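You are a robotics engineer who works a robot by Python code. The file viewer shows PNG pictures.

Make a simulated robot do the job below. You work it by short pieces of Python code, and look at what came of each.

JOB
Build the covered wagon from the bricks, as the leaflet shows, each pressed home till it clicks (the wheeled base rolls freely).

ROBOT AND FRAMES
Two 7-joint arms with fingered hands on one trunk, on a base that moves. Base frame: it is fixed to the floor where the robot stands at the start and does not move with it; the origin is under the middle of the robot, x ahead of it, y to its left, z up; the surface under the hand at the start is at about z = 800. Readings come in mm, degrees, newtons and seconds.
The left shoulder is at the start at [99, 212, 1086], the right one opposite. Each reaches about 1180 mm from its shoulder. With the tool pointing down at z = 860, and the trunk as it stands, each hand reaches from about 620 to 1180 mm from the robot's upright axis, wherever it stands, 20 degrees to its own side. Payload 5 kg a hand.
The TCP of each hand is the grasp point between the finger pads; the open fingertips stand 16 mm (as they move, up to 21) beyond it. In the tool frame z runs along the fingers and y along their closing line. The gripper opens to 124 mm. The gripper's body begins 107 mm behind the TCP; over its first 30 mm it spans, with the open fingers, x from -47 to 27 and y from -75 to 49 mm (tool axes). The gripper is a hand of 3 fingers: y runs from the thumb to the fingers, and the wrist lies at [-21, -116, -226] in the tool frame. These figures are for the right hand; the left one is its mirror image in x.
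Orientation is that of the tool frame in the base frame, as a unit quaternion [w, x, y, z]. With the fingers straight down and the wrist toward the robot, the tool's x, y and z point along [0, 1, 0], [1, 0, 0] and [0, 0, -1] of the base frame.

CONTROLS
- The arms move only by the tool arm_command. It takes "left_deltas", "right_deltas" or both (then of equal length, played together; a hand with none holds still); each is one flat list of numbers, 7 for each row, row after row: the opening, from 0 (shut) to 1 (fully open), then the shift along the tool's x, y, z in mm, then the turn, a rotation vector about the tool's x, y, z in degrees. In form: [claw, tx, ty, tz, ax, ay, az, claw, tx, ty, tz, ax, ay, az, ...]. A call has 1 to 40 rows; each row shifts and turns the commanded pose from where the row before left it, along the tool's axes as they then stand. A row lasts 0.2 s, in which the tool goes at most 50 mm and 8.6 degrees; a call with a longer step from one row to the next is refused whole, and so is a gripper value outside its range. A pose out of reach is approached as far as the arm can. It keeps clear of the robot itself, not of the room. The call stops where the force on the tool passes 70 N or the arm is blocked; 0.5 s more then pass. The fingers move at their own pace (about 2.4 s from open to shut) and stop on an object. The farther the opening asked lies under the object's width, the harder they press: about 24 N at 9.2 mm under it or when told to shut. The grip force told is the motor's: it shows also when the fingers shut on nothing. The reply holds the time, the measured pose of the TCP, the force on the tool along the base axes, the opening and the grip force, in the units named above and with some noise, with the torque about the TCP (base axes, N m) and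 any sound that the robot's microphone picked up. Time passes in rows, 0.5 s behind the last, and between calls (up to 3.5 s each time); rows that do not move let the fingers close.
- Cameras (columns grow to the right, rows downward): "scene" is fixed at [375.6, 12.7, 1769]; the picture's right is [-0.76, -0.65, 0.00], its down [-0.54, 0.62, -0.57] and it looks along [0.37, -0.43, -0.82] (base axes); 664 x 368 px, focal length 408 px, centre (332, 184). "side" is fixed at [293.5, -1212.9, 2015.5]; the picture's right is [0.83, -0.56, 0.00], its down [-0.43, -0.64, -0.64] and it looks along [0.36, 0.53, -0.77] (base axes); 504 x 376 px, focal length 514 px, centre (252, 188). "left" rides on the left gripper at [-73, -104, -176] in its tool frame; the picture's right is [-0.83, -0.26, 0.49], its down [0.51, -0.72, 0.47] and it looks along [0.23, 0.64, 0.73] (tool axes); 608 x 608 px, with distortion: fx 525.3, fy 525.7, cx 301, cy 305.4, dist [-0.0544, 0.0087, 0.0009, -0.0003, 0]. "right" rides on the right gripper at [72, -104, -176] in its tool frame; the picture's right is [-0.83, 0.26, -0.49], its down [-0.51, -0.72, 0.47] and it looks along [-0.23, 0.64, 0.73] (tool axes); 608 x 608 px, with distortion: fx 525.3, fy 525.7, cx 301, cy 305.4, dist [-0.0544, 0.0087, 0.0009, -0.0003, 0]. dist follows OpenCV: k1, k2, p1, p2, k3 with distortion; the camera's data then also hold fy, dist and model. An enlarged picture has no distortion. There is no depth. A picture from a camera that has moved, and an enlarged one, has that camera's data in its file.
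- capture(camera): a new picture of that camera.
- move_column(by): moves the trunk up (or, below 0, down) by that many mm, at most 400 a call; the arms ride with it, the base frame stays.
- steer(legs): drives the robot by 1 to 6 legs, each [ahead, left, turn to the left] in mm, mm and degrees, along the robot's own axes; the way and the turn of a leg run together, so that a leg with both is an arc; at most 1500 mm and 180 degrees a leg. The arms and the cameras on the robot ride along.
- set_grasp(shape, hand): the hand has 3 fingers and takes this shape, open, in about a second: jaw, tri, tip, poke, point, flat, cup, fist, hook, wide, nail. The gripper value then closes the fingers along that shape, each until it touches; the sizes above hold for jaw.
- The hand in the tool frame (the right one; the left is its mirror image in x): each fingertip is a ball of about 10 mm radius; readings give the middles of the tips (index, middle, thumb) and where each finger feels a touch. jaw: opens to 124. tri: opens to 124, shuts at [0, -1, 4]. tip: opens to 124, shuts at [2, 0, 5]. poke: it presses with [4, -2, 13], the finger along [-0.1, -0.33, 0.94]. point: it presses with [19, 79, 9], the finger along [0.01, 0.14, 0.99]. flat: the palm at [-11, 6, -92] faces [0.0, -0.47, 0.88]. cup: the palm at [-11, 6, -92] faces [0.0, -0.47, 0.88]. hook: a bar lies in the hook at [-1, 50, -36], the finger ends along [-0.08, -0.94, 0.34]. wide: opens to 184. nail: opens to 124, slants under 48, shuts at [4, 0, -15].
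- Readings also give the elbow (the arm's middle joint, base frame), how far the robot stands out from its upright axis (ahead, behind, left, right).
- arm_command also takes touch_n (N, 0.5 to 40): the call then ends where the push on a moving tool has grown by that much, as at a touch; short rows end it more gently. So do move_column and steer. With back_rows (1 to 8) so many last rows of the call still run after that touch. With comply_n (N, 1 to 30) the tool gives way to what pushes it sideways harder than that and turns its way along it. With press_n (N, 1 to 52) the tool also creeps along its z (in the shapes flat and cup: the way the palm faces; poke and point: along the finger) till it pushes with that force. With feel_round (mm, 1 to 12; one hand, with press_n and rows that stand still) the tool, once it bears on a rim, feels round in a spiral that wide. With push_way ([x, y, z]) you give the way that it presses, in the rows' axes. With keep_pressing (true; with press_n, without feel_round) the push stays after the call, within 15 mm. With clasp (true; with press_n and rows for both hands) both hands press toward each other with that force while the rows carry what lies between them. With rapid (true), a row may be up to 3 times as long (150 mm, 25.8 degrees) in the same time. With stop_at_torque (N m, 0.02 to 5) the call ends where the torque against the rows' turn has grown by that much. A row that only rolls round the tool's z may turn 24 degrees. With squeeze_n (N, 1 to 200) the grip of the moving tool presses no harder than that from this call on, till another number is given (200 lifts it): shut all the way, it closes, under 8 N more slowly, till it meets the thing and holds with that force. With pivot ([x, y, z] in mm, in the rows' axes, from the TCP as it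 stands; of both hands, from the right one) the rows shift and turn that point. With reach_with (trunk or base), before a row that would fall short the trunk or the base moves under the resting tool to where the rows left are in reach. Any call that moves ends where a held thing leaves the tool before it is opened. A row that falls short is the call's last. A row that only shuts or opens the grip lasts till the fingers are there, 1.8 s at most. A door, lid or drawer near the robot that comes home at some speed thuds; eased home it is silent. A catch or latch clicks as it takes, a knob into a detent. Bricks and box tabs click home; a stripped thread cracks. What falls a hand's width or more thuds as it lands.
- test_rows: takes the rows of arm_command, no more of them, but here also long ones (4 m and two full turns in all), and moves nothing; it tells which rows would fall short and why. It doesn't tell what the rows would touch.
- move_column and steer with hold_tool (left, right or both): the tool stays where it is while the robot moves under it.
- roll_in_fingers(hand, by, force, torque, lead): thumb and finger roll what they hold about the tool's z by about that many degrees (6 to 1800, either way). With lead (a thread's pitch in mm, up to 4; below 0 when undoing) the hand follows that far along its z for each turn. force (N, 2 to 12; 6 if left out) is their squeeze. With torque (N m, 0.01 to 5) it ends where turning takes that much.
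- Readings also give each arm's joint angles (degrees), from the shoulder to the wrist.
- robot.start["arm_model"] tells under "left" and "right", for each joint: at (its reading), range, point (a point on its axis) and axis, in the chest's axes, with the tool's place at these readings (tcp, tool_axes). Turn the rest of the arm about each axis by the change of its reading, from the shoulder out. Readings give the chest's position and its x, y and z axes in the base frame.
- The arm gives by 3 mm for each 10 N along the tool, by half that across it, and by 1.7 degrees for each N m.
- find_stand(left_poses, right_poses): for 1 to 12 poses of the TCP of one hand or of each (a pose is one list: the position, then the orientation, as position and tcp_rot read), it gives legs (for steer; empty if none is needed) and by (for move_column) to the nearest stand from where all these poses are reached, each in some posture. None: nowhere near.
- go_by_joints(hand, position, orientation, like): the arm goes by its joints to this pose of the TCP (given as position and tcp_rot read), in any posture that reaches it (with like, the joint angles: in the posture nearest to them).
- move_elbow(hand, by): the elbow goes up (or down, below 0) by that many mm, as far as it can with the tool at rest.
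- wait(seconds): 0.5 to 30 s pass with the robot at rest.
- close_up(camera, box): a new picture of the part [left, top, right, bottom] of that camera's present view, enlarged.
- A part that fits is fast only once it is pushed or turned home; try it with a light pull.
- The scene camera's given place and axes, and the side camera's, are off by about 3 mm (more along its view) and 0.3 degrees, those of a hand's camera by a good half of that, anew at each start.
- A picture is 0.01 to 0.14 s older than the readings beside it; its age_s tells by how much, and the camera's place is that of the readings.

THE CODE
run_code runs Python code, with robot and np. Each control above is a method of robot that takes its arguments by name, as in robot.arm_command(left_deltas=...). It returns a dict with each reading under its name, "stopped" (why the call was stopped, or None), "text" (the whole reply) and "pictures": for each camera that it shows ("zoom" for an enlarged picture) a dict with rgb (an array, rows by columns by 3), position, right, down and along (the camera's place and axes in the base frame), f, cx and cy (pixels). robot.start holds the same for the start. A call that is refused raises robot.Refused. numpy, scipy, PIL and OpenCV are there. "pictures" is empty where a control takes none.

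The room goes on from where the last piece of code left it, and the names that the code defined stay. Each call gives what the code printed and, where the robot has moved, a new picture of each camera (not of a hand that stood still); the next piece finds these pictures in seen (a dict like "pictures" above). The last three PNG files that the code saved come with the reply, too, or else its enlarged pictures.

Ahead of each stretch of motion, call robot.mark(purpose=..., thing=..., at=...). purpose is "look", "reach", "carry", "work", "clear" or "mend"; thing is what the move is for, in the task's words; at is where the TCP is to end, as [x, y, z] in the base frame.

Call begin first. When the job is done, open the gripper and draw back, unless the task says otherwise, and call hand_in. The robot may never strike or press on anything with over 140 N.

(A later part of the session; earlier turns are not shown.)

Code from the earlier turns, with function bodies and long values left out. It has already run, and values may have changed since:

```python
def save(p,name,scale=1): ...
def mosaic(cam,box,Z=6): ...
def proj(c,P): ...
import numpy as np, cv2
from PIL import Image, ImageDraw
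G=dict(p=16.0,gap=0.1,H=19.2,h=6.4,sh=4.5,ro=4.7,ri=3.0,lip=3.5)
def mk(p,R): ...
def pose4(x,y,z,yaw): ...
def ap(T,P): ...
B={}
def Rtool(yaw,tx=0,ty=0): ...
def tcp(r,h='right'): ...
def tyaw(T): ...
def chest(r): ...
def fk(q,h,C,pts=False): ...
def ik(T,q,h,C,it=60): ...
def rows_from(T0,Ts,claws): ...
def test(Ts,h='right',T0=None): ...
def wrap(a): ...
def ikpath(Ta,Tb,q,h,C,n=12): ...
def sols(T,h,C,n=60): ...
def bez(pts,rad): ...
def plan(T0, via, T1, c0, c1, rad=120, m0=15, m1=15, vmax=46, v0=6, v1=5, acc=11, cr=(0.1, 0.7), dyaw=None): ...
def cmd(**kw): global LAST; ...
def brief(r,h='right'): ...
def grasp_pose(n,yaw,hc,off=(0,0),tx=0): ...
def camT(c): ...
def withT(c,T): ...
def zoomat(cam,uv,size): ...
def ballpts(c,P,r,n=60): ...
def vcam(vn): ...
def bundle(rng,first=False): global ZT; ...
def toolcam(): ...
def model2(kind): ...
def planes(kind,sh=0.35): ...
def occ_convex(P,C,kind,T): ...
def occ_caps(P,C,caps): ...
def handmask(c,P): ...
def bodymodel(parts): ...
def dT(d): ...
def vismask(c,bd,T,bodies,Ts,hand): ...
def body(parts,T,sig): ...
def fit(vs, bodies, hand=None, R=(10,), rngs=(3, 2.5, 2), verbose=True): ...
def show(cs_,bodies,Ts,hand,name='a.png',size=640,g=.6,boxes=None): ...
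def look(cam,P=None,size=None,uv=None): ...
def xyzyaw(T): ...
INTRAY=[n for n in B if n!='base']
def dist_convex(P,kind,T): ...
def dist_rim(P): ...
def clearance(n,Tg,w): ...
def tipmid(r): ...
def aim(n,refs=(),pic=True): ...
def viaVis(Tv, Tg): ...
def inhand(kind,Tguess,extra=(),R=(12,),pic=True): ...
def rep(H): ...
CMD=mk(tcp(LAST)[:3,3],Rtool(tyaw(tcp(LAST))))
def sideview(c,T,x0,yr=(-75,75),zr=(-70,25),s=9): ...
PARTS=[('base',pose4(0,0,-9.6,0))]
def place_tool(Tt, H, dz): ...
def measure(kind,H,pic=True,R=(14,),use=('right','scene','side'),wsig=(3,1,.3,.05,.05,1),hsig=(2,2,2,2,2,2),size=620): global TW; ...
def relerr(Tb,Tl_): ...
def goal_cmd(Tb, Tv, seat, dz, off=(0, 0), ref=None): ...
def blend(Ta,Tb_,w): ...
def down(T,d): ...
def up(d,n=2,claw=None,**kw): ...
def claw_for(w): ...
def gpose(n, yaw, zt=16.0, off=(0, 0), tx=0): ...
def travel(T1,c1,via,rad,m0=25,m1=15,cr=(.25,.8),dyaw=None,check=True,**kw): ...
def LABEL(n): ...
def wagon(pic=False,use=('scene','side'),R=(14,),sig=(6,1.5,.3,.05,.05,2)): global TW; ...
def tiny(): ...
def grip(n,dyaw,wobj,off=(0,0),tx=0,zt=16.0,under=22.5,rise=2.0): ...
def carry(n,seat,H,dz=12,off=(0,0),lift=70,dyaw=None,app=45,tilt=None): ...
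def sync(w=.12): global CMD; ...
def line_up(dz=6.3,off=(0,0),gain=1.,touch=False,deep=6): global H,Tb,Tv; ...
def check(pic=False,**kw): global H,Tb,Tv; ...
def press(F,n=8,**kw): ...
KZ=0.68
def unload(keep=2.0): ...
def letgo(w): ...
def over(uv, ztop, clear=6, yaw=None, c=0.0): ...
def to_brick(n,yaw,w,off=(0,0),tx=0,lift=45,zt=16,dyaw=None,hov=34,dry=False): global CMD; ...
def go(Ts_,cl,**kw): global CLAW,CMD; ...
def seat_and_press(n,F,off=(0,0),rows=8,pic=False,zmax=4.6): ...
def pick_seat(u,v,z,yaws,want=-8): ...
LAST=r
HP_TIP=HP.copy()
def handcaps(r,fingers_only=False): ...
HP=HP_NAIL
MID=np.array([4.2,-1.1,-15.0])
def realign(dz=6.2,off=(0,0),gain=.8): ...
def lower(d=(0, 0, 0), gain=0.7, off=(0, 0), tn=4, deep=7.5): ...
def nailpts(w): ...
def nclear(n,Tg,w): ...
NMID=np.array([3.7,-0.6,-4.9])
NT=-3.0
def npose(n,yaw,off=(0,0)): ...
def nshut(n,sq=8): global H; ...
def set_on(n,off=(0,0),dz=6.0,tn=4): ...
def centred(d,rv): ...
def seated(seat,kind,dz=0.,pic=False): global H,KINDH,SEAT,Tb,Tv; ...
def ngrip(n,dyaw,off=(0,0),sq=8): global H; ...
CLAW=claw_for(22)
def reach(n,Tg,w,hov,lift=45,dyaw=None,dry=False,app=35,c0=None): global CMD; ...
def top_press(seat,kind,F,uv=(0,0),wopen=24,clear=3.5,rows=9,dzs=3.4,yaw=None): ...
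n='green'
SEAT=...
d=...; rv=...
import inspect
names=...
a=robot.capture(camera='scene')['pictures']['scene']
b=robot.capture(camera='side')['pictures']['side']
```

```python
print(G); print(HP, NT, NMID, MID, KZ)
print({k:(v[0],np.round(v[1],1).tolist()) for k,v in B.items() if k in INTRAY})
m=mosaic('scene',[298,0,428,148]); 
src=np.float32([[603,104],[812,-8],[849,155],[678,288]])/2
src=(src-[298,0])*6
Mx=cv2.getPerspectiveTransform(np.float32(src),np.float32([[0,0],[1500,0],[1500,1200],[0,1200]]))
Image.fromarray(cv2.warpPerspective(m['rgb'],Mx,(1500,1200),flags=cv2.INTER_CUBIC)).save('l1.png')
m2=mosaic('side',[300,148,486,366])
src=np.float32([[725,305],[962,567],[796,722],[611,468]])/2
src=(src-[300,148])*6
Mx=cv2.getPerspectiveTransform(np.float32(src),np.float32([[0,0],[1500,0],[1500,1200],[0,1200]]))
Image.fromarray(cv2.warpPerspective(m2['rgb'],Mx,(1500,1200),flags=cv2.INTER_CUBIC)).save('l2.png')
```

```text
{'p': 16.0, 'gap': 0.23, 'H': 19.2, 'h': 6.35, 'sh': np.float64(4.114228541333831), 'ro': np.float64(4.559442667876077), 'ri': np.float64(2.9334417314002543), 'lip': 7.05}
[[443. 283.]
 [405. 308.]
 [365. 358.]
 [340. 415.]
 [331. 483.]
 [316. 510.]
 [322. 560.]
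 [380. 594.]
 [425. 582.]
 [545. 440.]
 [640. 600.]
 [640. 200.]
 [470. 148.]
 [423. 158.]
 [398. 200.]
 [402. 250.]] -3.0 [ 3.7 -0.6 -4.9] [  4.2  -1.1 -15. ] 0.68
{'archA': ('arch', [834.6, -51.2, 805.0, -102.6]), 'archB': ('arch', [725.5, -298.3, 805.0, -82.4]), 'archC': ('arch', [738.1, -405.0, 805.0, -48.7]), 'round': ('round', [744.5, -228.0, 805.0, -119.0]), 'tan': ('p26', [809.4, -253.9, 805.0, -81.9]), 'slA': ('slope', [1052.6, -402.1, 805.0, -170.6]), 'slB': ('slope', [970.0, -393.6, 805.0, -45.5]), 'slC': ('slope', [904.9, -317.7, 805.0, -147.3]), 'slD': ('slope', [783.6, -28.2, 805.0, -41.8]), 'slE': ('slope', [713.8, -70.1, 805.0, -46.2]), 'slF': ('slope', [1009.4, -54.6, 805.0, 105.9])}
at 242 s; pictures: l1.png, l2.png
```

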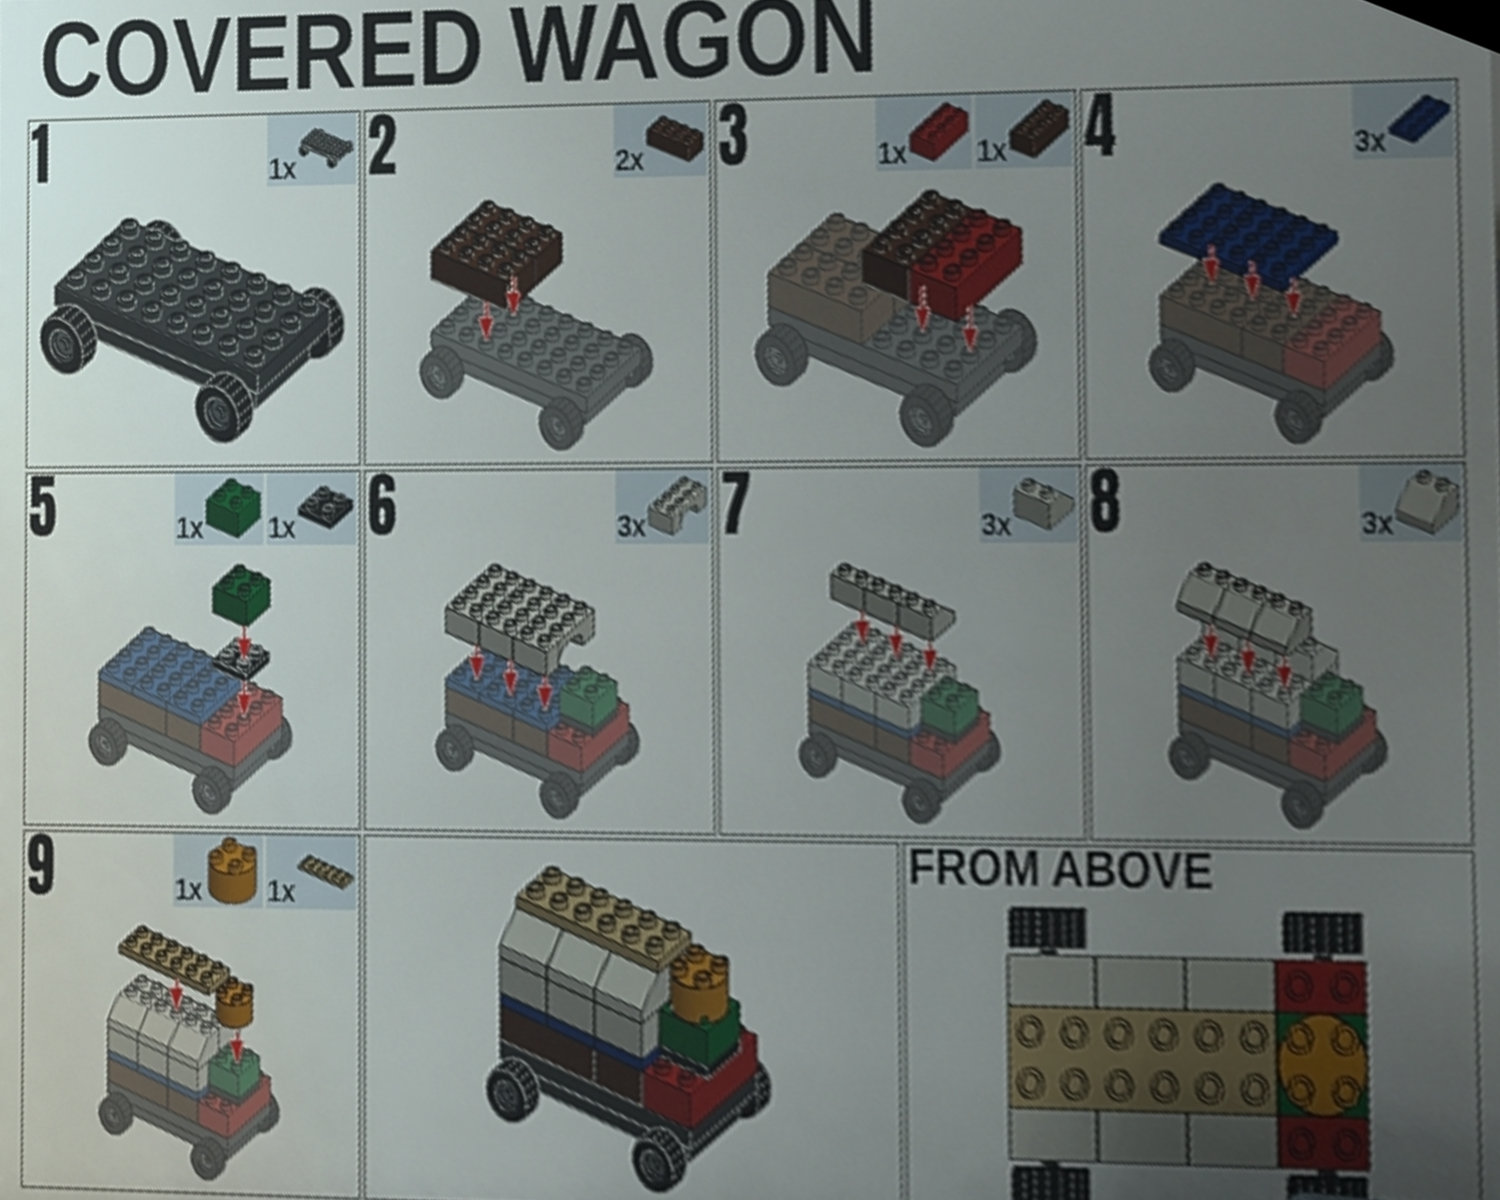

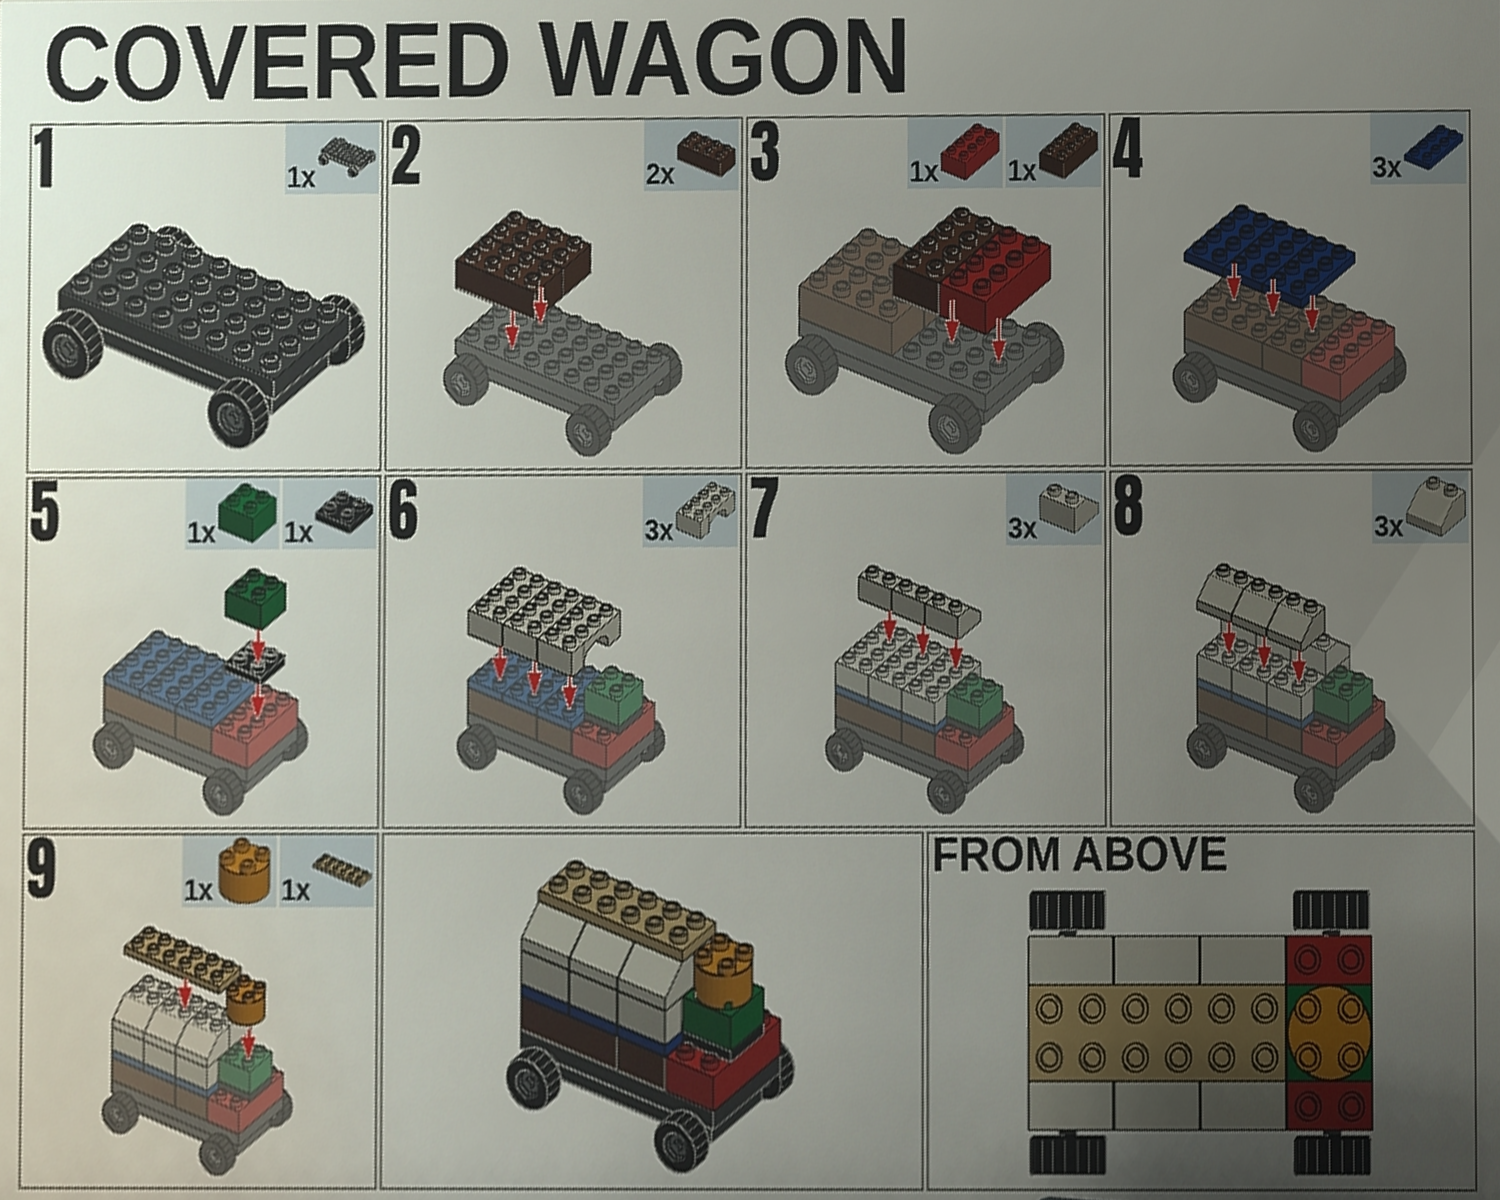

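```python
PARTS.append(('b22',SEAT))
robot.mark(purpose='clear',thing='green brick',at=[float(v) for v in tcp(LAST)[:3,3].round()+[0,0,5]])
unload(1.5); letgo(24)
MID=np.array([0.2,-0.5,4.4])
n='archC'; Tg=gpose(n,B[n][1][3],16.5); print(clearance(n,Tg,74))
r=reach(n,Tg,30,38,lift=45,app=35)
if r is not None:
    LAST=robot.set_grasp(shape='tip',hand='right'); CLAW=1.; HP=HP_TIP; brief(LAST)
    sync(.3); wagon(pic=True)
    Tv=aim(n,pic=True)
```

```text
t 242.5 p [ 619.3 -838.8  871.8] yaw -10.3 tilt [-3.5 -1.5] F [-2.7, -0.4, 1.4] w 16.1 gf 8.1 tips [4.4, 17.8, -14.5] [2.4, -20.8, -17.3] q [137, 98, -98, 84, 90, -52, -4] el [68, -688, 1072] stopped: None
    {'right_touch': [[8.2, 11.2, -6.0], None, [8.3, -13.9, -6.7]]}
t 243.8 p [ 620.7 -837.6  870.8] yaw -10.5 tilt [-3.4 -1.5] F [0.7, -0.1, 0.9] w 25.3 gf 0.2 tips [4.8, 21.1, -14.5] [2.1, -24.7, -16.8] q [137, 98, -98, 84, 89, -52, -4] el [72, -690, 1073] stopped: None
    {'right_mean force': [-0.61, 0.02, 1.79], 'right_touch': [None, None, [-0.3, -16.6, -6.8]]}
[('rim', -2.7), ('archB', 22.4)]
  way error [-1.8 -1.2  1. ]
t 247.7 p [ 736.5 -406.7  860.5] yaw -49.0 tilt [0.4 0. ] F [0.3, -0.7, 0.7] w 28.8 gf 0.0 tips [5.0, 23.4, -13.4] [3.3, -25.5, -16.1] q [133, 67, -98, 114, 55, -92, 97] el [322, -639, 1105] stopped: None
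t 248.6 p [ 736.5 -406.6  860.8] yaw -49.0 tilt [0.4 0. ] F [0.9, 1.2, 0.0] w 112.6 gf 0.0 tips [0.1, 69.0, 3.4] [1.4, -69.3, 2.9] q [133, 67, -98, 114, 55, -92, 97] el [322, -639, 1105] stopped: None
  fit: scene/0 58% of 2470 | side/0 89% of 2427
  wagon [ 623.41 -786.87  831.75  -97.27] moved [-0.2  -1.62  0.03  0.17]
  fit: right/0 88% of 516 | right/1 96% of 129
  brick moved [ 0.1   0.08 -0.    0.02] tool vis-cmd [ 0.11 -0.76 -0.58] -0.04
at 251 s; pictures: scene, right, side, w.png, a.png
```

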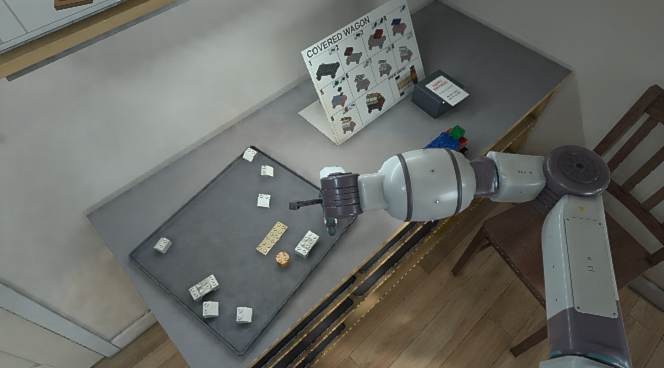

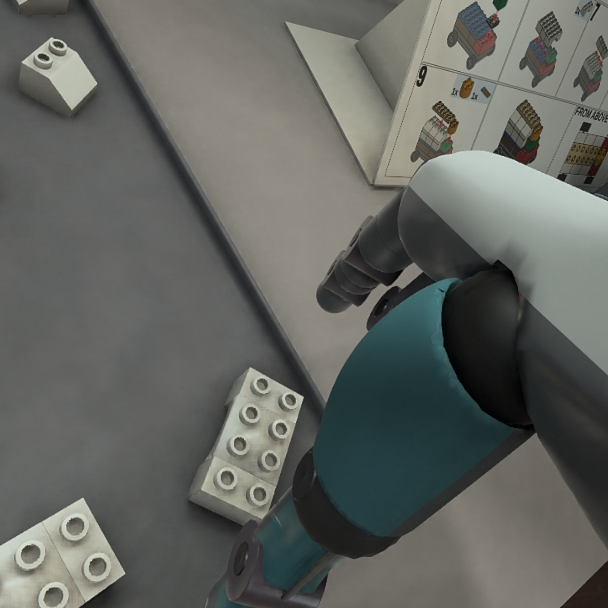

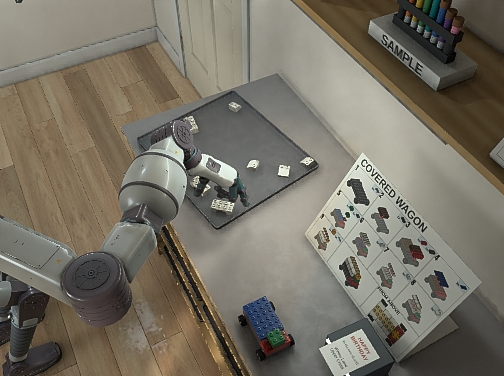

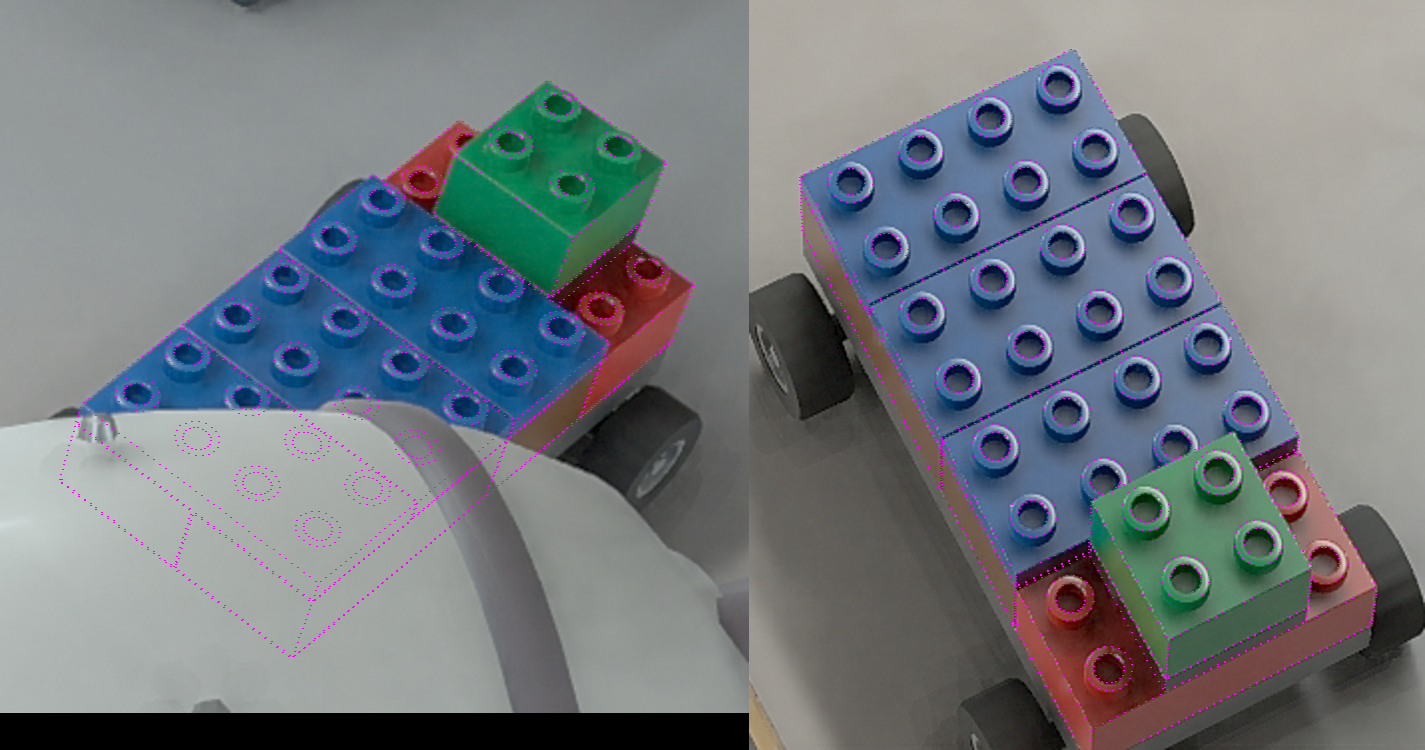

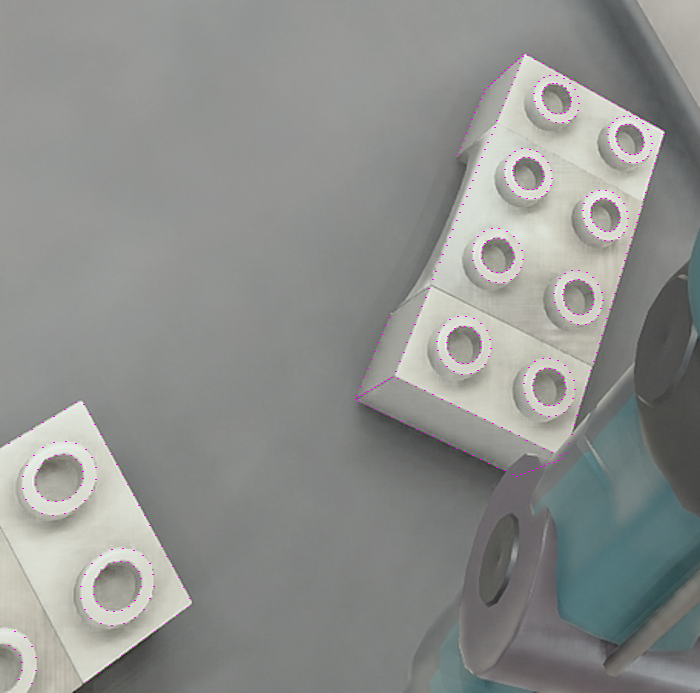

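```python
n='archC'
for w in (74,70,68,66):
  for zt in (16.5,17.5):
    for off in ((0,0),(-1,0),(0,3)):
        Tg=gpose(n,B[n][1][3],zt,off); 
        ti=np.array([.8,w/2+9.3,4.5]); tt=np.array([.5,-w/2-11.6,3.8])
        P=ap(Tg,[ti,tt]); Pl=ap(np.linalg.inv(pose4(*B[n][1])),P)
        print(w,zt,off,clearance(n,Tg,w)[0],Pl.round(1).tolist())
c=look('side',np.array([755,-425,812.]),size=45); save(c,'z1.png',2)
c=look('right',uv=(290,390),size=160); save(c,'z2.png',1.3)
```

```text
74 16.5 (0, 0) ('rim', -2.7) [[46.8, 0.6, 12.0], [-48.1, 0.3, 12.7]]
74 16.5 (-1, 0) ('rim', -1.9) [[45.8, 0.6, 12.0], [-49.1, 0.3, 12.7]]
74 16.5 (0, 3) ('rim', -0.9) [[46.8, 3.6, 12.0], [-48.1, 3.3, 12.7]]
74 17.5 (0, 0) ('rim', -2.4) [[46.8, 0.6, 13.0], [-48.1, 0.3, 13.7]]
74 17.5 (-1, 0) ('rim', -1.7) [[45.8, 0.6, 13.0], [-49.1, 0.3, 13.7]]
74 17.5 (0, 3) ('rim', -0.6) [[46.8, 3.6, 13.0], [-48.1, 3.3, 13.7]]
70 16.5 (0, 0) ('rim', -1.1) [[44.8, 0.6, 12.0], [-46.1, 0.3, 12.7]]
70 16.5 (-1, 0) ('rim', -0.4) [[43.8, 0.6, 12.0], [-47.1, 0.3, 12.7]]
70 16.5 (0, 3) ('rim', 0.0) [[44.8, 3.6, 12.0], [-46.1, 3.3, 12.7]]
70 17.5 (0, 0) ('rim', -0.9) [[44.8, 0.6, 13.0], [-46.1, 0.3, 13.7]]
70 17.5 (-1, 0) ('rim', -0.1) [[43.8, 0.6, 13.0], [-47.1, 0.3, 13.7]]
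70 17.5 (0, 3) ('rim', 0.9) [[44.8, 3.6, 13.0], [-46.1, 3.3, 13.7]]
68 16.5 (0, 0) ('rim', -0.4) [[43.8, 0.6, 12.0], [-45.1, 0.3, 12.7]]
68 16.5 (-1, 0) ('rim', -0.1) [[42.8, 0.6, 12.0], [-46.1, 0.3, 12.7]]
68 16.5 (0, 3) ('rim', 0.4) [[43.8, 3.6, 12.0], [-45.1, 3.3, 12.7]]
68 17.5 (0, 0) ('rim', -0.1) [[43.8, 0.6, 13.0], [-45.1, 0.3, 13.7]]
68 17.5 (-1, 0) ('rim', 0.6) [[42.8, 0.6, 13.0], [-46.1, 0.3, 13.7]]
68 17.5 (0, 3) ('rim', 1.3) [[43.8, 3.6, 13.0], [-45.1, 3.3, 13.7]]
66 16.5 (0, 0) ('rim', -0.1) [[42.8, 0.6, 12.0], [-44.1, 0.3, 12.7]]
66 16.5 (-1, 0) ('rim', 0.3) [[41.8, 0.6, 12.0], [-45.1, 0.3, 12.7]]
66 16.5 (0, 3) ('rim', 0.8) [[42.8, 3.6, 12.0], [-44.1, 3.3, 12.7]]
66 17.5 (0, 0) ('rim', 0.6) [[42.8, 0.6, 13.0], [-44.1, 0.3, 13.7]]
66 17.5 (-1, 0) ('rim', 1.2) [[41.8, 0.6, 13.0], [-45.1, 0.3, 13.7]]
66 17.5 (0, 3) ('rim', 1.6) [[42.8, 3.6, 13.0], [-44.1, 3.3, 13.7]]
at 253 s; pictures: z1.png, z2.png
```

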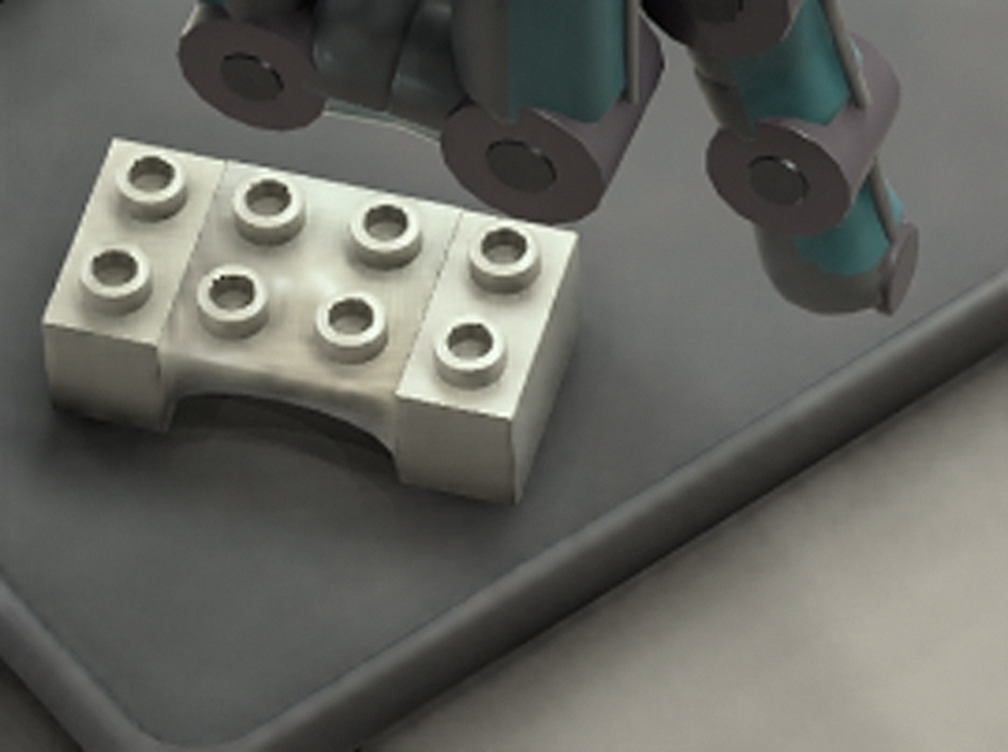

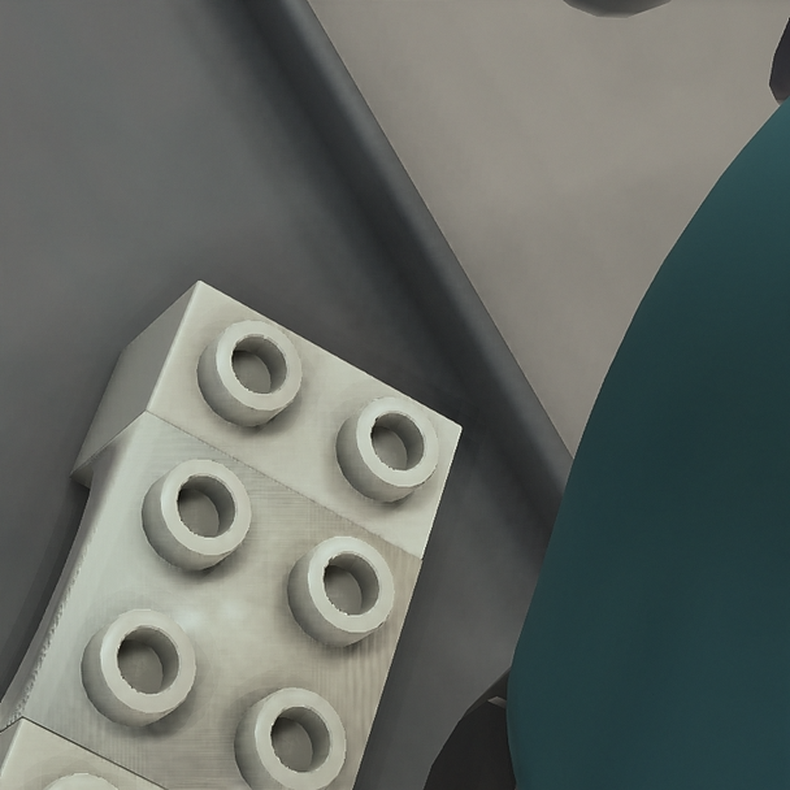

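```python
def grip2(n,dyaw,wobj,w0,off=(0,0),zt=16.5,under=22.5,rise=2.0):
    sync(); Tv=aim(n,pic=False)
    Tg=viaVis(Tv,gpose(n,B[n][1][3]+dyaw,zt,off)); h=CMD[2,3]-Tg[2,3]; T0=CMD.copy()
    hs=[h*w for w in(.92,.82,.71,.6,.49,.37,.25,.15,.07,.02,0)]
    Ts_=[mk([*blend(T0,Tg,min(1,(i+1)/4))[:2,3],Tg[2,3]+x],blend(T0,Tg,min(1,(i+1)/4))[:3,:3]) for i,x in enumerate(hs)]
    r=go(Ts_,[claw_for(w0)]*len(Ts_),touch_n=6,squeeze_n=200); brief(r)
    if r['stopped'] or r['right_contact_force'][2]>5: return False
    T=CMD.copy(); c=claw_for(wobj-under)
    r=go([T,down(T,-rise/2),down(T,-rise),down(T,-rise)],[claw_for(wobj-2),claw_for(wobj-10),c,c]); brief(r)
    return r['right_finger_force']>8
n='archC'
ok=grip2(n,0,63.6,68.5,off=(-.6,2.3),zt=17.0); print(ok)
if ok:
    H,Ts,Tv=inhand('arch',pose4(*B[n][1]),pic=True); rep(H)
```

```text
fit: right/0 88% of 516 | right/1 96% of 129
  brick moved [ 0.01  0.01 -0.    0.  ] tool vis-cmd [ 0.12 -0.76 -0.58] -0.0
t 258.1 p [ 739.9 -403.9  821. ] yaw -48.9 tilt [-0.1 -0. ] F [0.1, 0.3, -0.4] w 68.8 gf 0.0 tips [-0.2, 43.3, 4.7] [-0.4, -46.2, 4.5] q [130, 66, -99, 114, 52, -90, 99] el [327, -631, 1091] stopped: None
t 259.6 p [ 739.2 -402.3  825. ] yaw -48.9 tilt [-0.1 -0. ] F [0.6, -0.9, -0.4] w 55.6 gf 24.5 tips [0.6, 37.2, 5.6] [-0.1, -40.1, 3.7] q [130, 66, -99, 114, 52, -90, 99] el [327, -631, 1091] stopped: None
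    {'right_touch': [[0.1, 30.9, 5.5], None, [-0.6, -31.5, 4.5]]}
True
  fit: right/0 86% of 253
  in hand: bottom centre [-2.87 -1.05 15.98] up [-0.02  0.49] x-axis heading 89.21
at 260 s; pictures: scene, right, side, a.png
```

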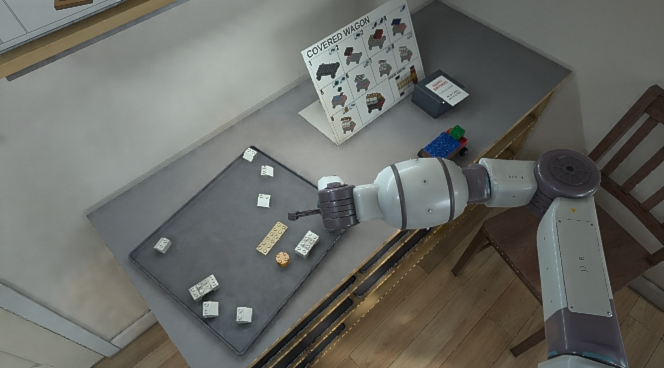

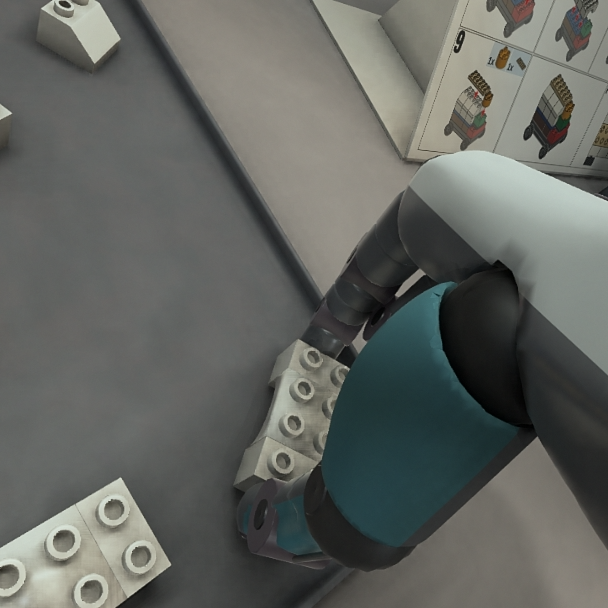

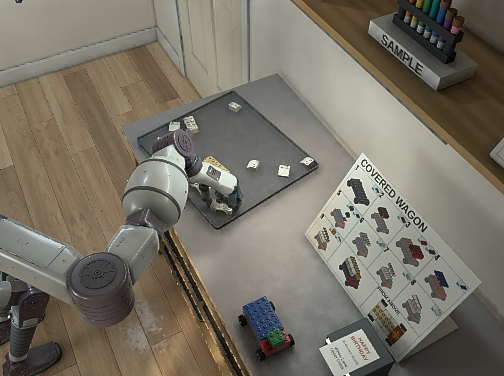

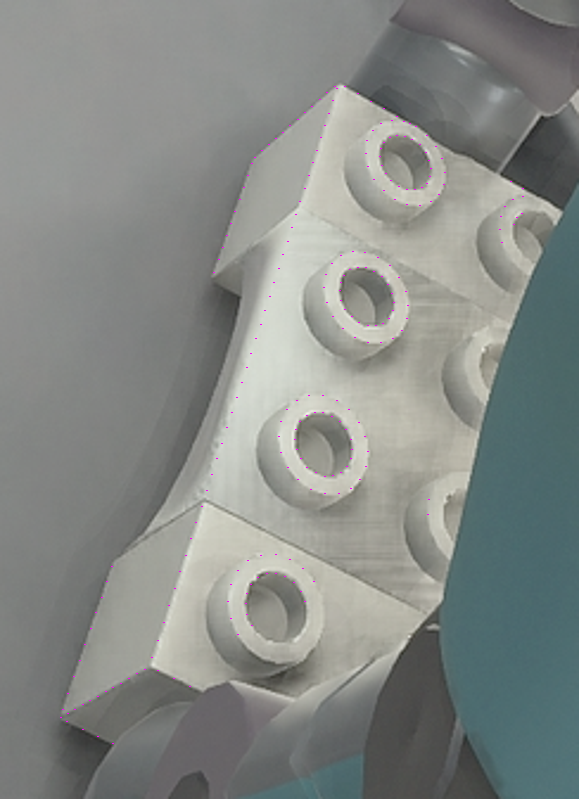

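```python
SEAT=pick_seat(16,0,25.6,(90,-90),want=-8); KINDH='arch'
r=carry(n,SEAT,H,13,(-3.5,0))
if r is not None: d,rv=check(True)
```

```text
way error [1.1 1.1 0.3]
t 263.5 p [ 624.4 -795.5  886.6] yaw -7.9 tilt [0.1 0.1] F [0.5, 0.3, -0.2] w 55.6 gf 23.9 tips [0.6, 37.2, 5.6] [-0.1, -40.1, 3.7] q [133, 97, -92, 87, 91, -58, -2] el [79, -692, 1074] stopped: None
    {'right_touch': [[-0.2, 31.2, 5.7], None, [-0.1, -31.9, 4.2]]}
  fit: right/0 77% of 251 | right/1 83% of 1225 | scene/0 78% of 415 | scene/1 83% of 1616 | side/0 78% of 275 | side/1 88% of 1048
  wagon [ 623.4  -786.86  831.74  -97.27] tool vis-read [-0.11 -0.21 -1.05] vis-cmd [ 1.01  0.87 -0.78]
  brick from its seat (u,v,z) [-5.13  1.03 12.15] turn about u,v,z [-0.53  0.27  0.05]
  in hand: bottom centre [-2.26 -0.95 16.05] up [-0.05  0.56] x-axis heading 89.5
at 263 s; pictures: scene, right, side, a.png
```

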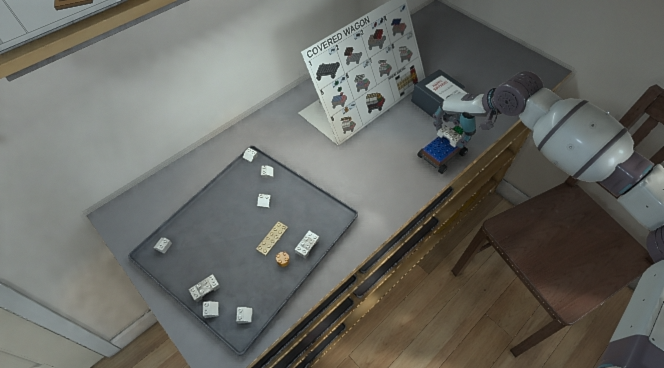

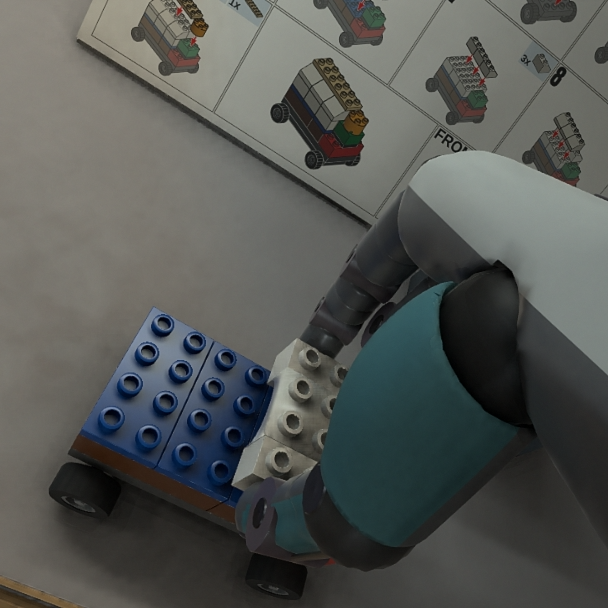

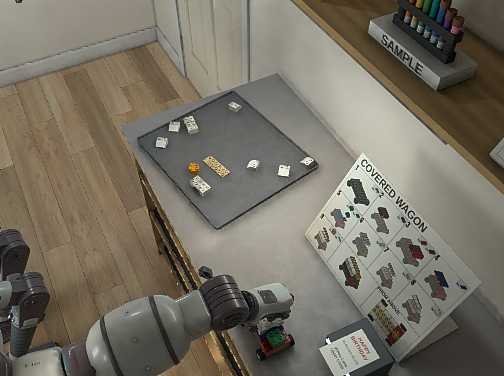

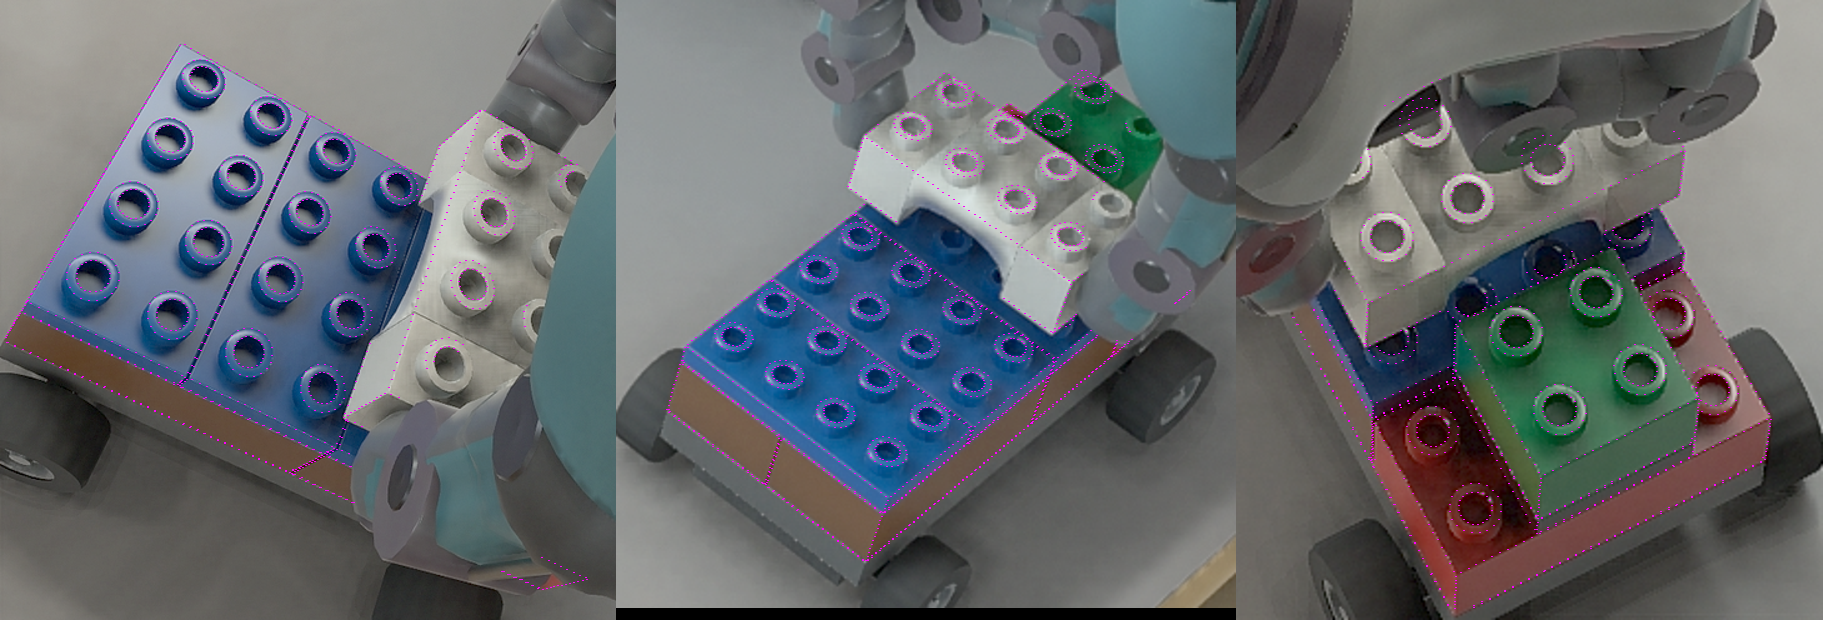

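```python
def finish(F,rows=8):
    r=press(F,rows); ok='click' in str(r.get('heard')); print('CLICK' if ok else 'no click'); d,rv=check(True); return ok
d,rv=set_on(n,(-.35,0))
ok=False
if centred(d,rv): ok=finish(26)
```

```text
t 264.3 p [ 623.5 -801.6  881.6] yaw -8.0 tilt [-0.4 -0.1] F [0.0, -1.6, -0.2] w 55.6 gf 24.6 tips [0.6, 37.2, 5.6] [-0.1, -40.1, 3.7] q [132, 97, -92, 87, 91, -56, -3] el [76, -693, 1078] stopped: None
    {'right_touch': [[-0.1, 31.5, 5.1], None, [0.5, -31.5, 4.0]]}
  fit: right/0 78% of 253 | right/1 82% of 1270 | scene/0 80% of 411 | scene/1 83% of 1620 | side/0 76% of 262 | side/1 87% of 951
  wagon [ 623.49 -786.76  831.71  -97.3 ] tool vis-read [-1.04  0.9  -1.22] vis-cmd [-0.17 -0.68 -0.07]
  brick from its seat (u,v,z) [ 0.24 -0.08  6.9 ] turn about u,v,z [0.01 0.17 0.12]
  in hand: bottom centre [-2.24 -0.91 16.16] up [-0.31  0.42] x-axis heading 89.35
t 266.0 p [ 622.5 -800.3  876.4] yaw -7.9 tilt [-0.6 -0. ] F [0.4, -0.8, 0.3] w 55.2 gf 23.5 tips [0.6, 37.2, 5.6] [-0.1, -40.1, 3.7] q [132, 97, -92, 87, 91, -56, -3] el [75, -692, 1076] stopped: stopped in row 6 (right hand): the force on the tool changed by as much as was asked; the commanded pose now lies on the row's line, as far along as the tool got
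    {'right_touch': [[0.1, 31.1, 5.0], None, [0.3, -32.6, 4.5]], 'stopped in row 6 (right hand)': "the force on the tool changed by as much as was asked; the commanded pose now lies on the row's line, as far along as the tool got"}
  fit: right/0 78% of 255 | right/1 86% of 1265 | scene/0 84% of 418 | scene/1 82% of 1597 | side/0 77% of 266 | side/1 84% of 950
  wagon [ 623.33 -787.01  831.73  -97.27] tool vis-read [-0.21 -0.27  0.27] vis-cmd [-1.33  0.72  4.07]
  brick from its seat (u,v,z) [-0.02 -0.05  3.18] turn about u,v,z [ 0.09 -0.52  0.03]
  in hand: bottom centre [-2.34 -0.81 16.14] up [0.35 0.33] x-axis heading 89.46
t 267.8 p [ 623.1 -800.7  871.7] yaw -7.8 tilt [-0.7 -0.2] F [-3.1, -0.1, 26.8] w 55.8 gf 23.6 tips [0.6, 37.2, 5.6] [0.0, -39.8, 3.4] q [131, 97, -92, 87, 91, -54, -3] el [76, -691, 1076] stopped: None
    {'right_mean force': [-0.88, 0.04, 17.85], 'right_touch': [[-0.2, 30.9, 5.4], None, [-0.3, -33.0, 3.3]], 'heard': 'click'}
CLICK
  fit: right/0 75% of 252 | right/1 85% of 1267 | scene/0 80% of 421 | scene/1 81% of 1608 | side/0 79% of 244 | side/1 85% of 935
  wagon [ 623.45 -785.86  831.75  -97.26] tool vis-read [-0.5   1.25  0.08] vis-cmd [ 0.1   0.85 -4.62]
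  brick from its seat (u,v,z) [ 0.01 -0.02 -0.02] turn about u,v,z [ 0.09 -0.04  0.03]
  in hand: bottom centre [-2.37 -1.06 14.44] up [-0.14  0.74] x-axis heading 89.43
at 268 s; pictures: scene, right, side, none.png, a.png
```

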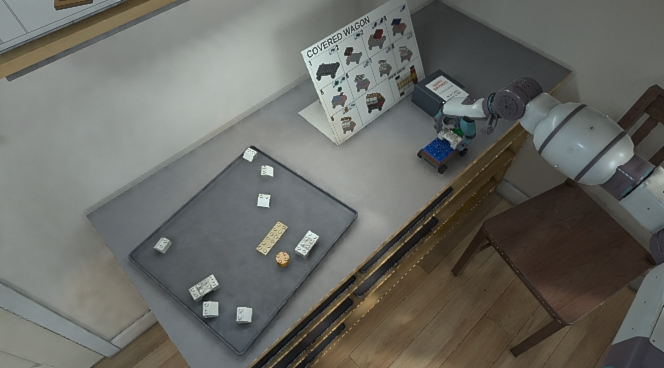

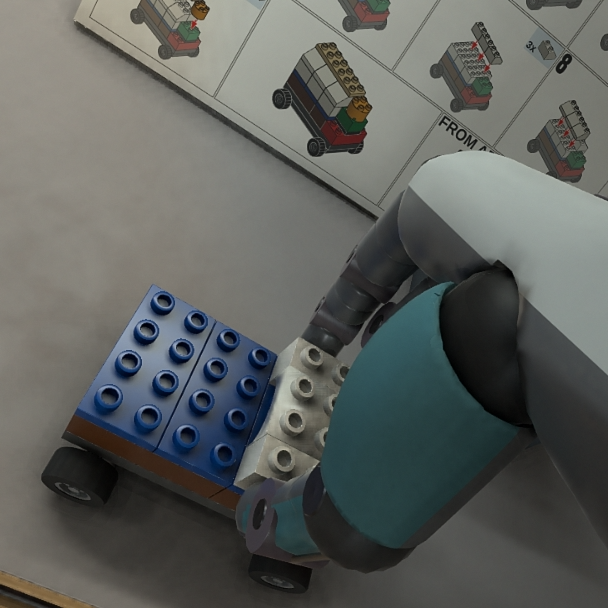

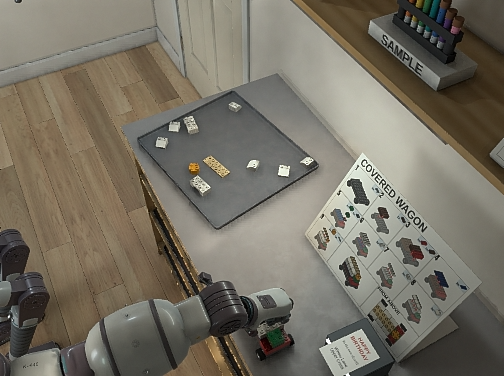

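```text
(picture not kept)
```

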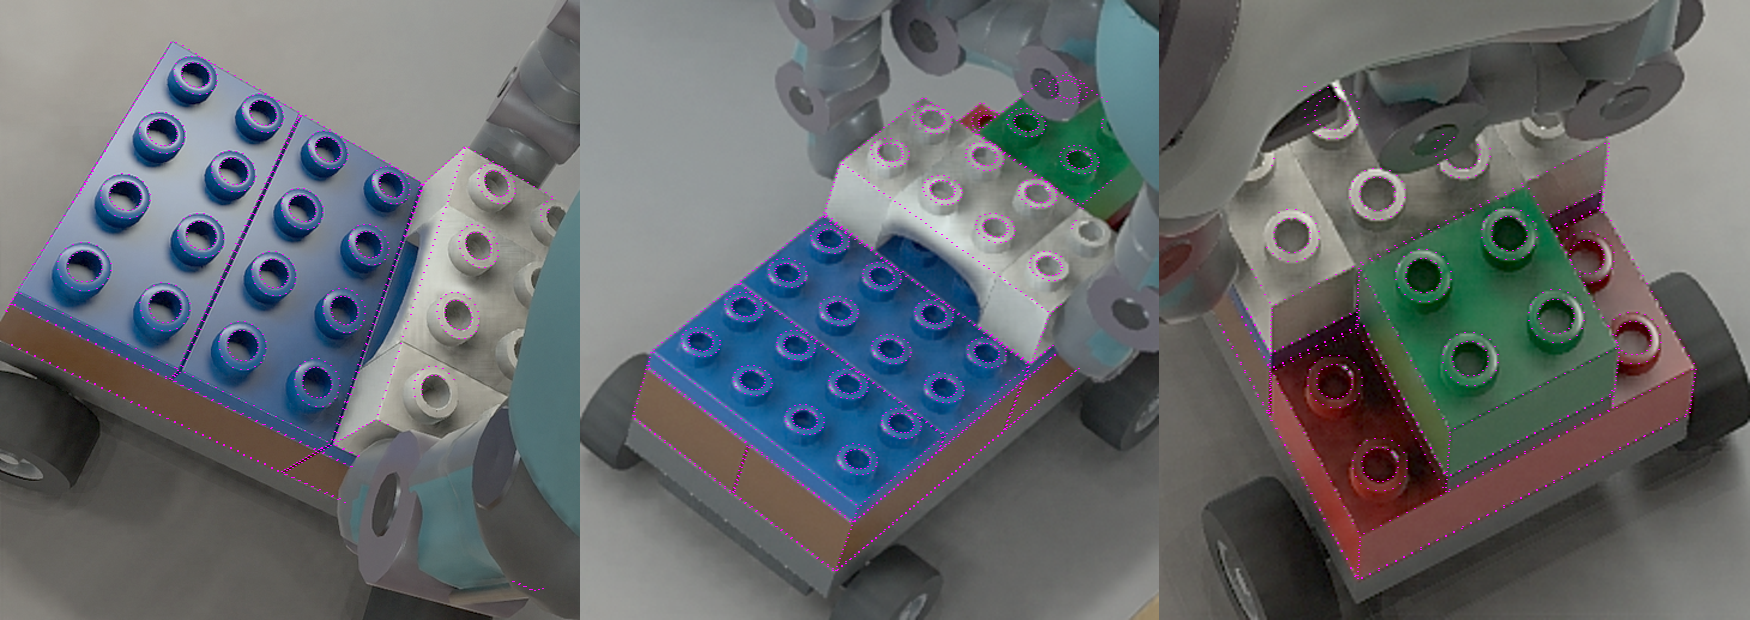

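```python
PARTS.append((KINDH,SEAT))
n2='archB'; print(clearance(n2,gpose(n2,B[n2][1][3],16.5),72))
robot.mark(purpose='clear',thing=LABEL(n),at=[float(v) for v in tcp(LAST)[:3,3].round()+[0,0,3]])
unload(3); letgo(72)
n=n2
r=to_brick(n,B[n][1][3],72,zt=16.5)
if r is not None:
    sync(.3); wagon()
    if clearance(n,gpose(n,B[n][1][3],16.5),72)[0][1]>1.5:
        ok=grip(n,0,63.6,zt=16.5); print(ok)
        if ok: H,Ts,Tv=inhand('arch',pose4(*B[n][1]),pic=True); rep(H)
```

```text
[('round', 3.7), ('rim', 36.4)]
t 268.7 p [ 622.1 -802.   873.3] yaw -7.9 tilt [-0.5 -0.3] F [0.3, 0.2, -1.4] w 55.2 gf 23.6 tips [0.6, 37.2, 5.6] [0.0, -39.8, 3.4] q [130, 97, -91, 87, 91, -55, -3] el [73, -689, 1077] stopped: None
    {'right_touch': [[0.6, 31.4, 4.8], None, [0.3, -32.7, 3.2]]}
t 270.4 p [ 622.4 -802.9  874.9] yaw -7.9 tilt [-0.4 -0.2] F [-0.1, -0.4, -0.6] w 72.7 gf 0.1 tips [-0.3, 46.9, 5.0] [0.3, -48.2, 3.1] q [130, 97, -91, 87, 91, -56, -3] el [73, -689, 1077] stopped: None
    {'right_mean force': [0.04, -0.2, -0.54]}
  clearance [('round', 3.7), ('rim', 36.4)]
  way error [ 0.   2.1 -2.3]
t 274.3 p [ 725.4 -296.7  853.2] yaw -82.2 tilt [0. 0.] F [-1.0, 0.3, -0.7] w 72.7 gf 0.1 tips [-0.3, 46.9, 5.0] [0.3, -48.2, 3.1] q [143, 47, -112, 110, 75, -106, 141] el [436, -541, 1172] stopped: None
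  fit: scene/0 41% of 2429 | side/0 89% of 2481
  wagon [ 622.91 -788.57  831.81  -97.09] moved [-0.54 -2.7   0.06  0.17]
  fit: right/0 91% of 441 | right/1 92% of 194 | right/2 90% of 258
  brick moved [ 0.12  0.02  0.   -0.05] tool vis-cmd [ 0.01 -0.64  0.39] 0.13
t 276.0 p [ 726.4 -300.5  822. ] yaw -82.7 tilt [ 0.  -0.1] F [-0.1, 0.4, 0.1] w 72.7 gf 0.1 tips [-0.3, 46.9, 5.0] [0.3, -48.2, 3.1] q [140, 47, -113, 109, 73, -105, 142] el [443, -538, 1152] stopped: None
t 277.7 p [ 726.6 -299.   823.1] yaw -82.7 tilt [ 0.1 -0.1] F [-0.3, -0.1, 0.4] w 55.9 gf 23.8 tips [1.3, 37.7, 5.8] [-0.3, -38.8, 3.8] q [140, 47, -112, 109, 73, -105, 142] el [445, -538, 1157] stopped: None
    {'right_touch': [[0.8, 32.6, 4.6], None, [0.4, -31.6, 3.8]]}
True
  fit: right/0 89% of 302
  in hand: bottom centre [ 0.26 -0.39 16.58] up [0.19 0.33] x-axis heading 89.22
at 278 s; pictures: scene, right, side, a.png
```

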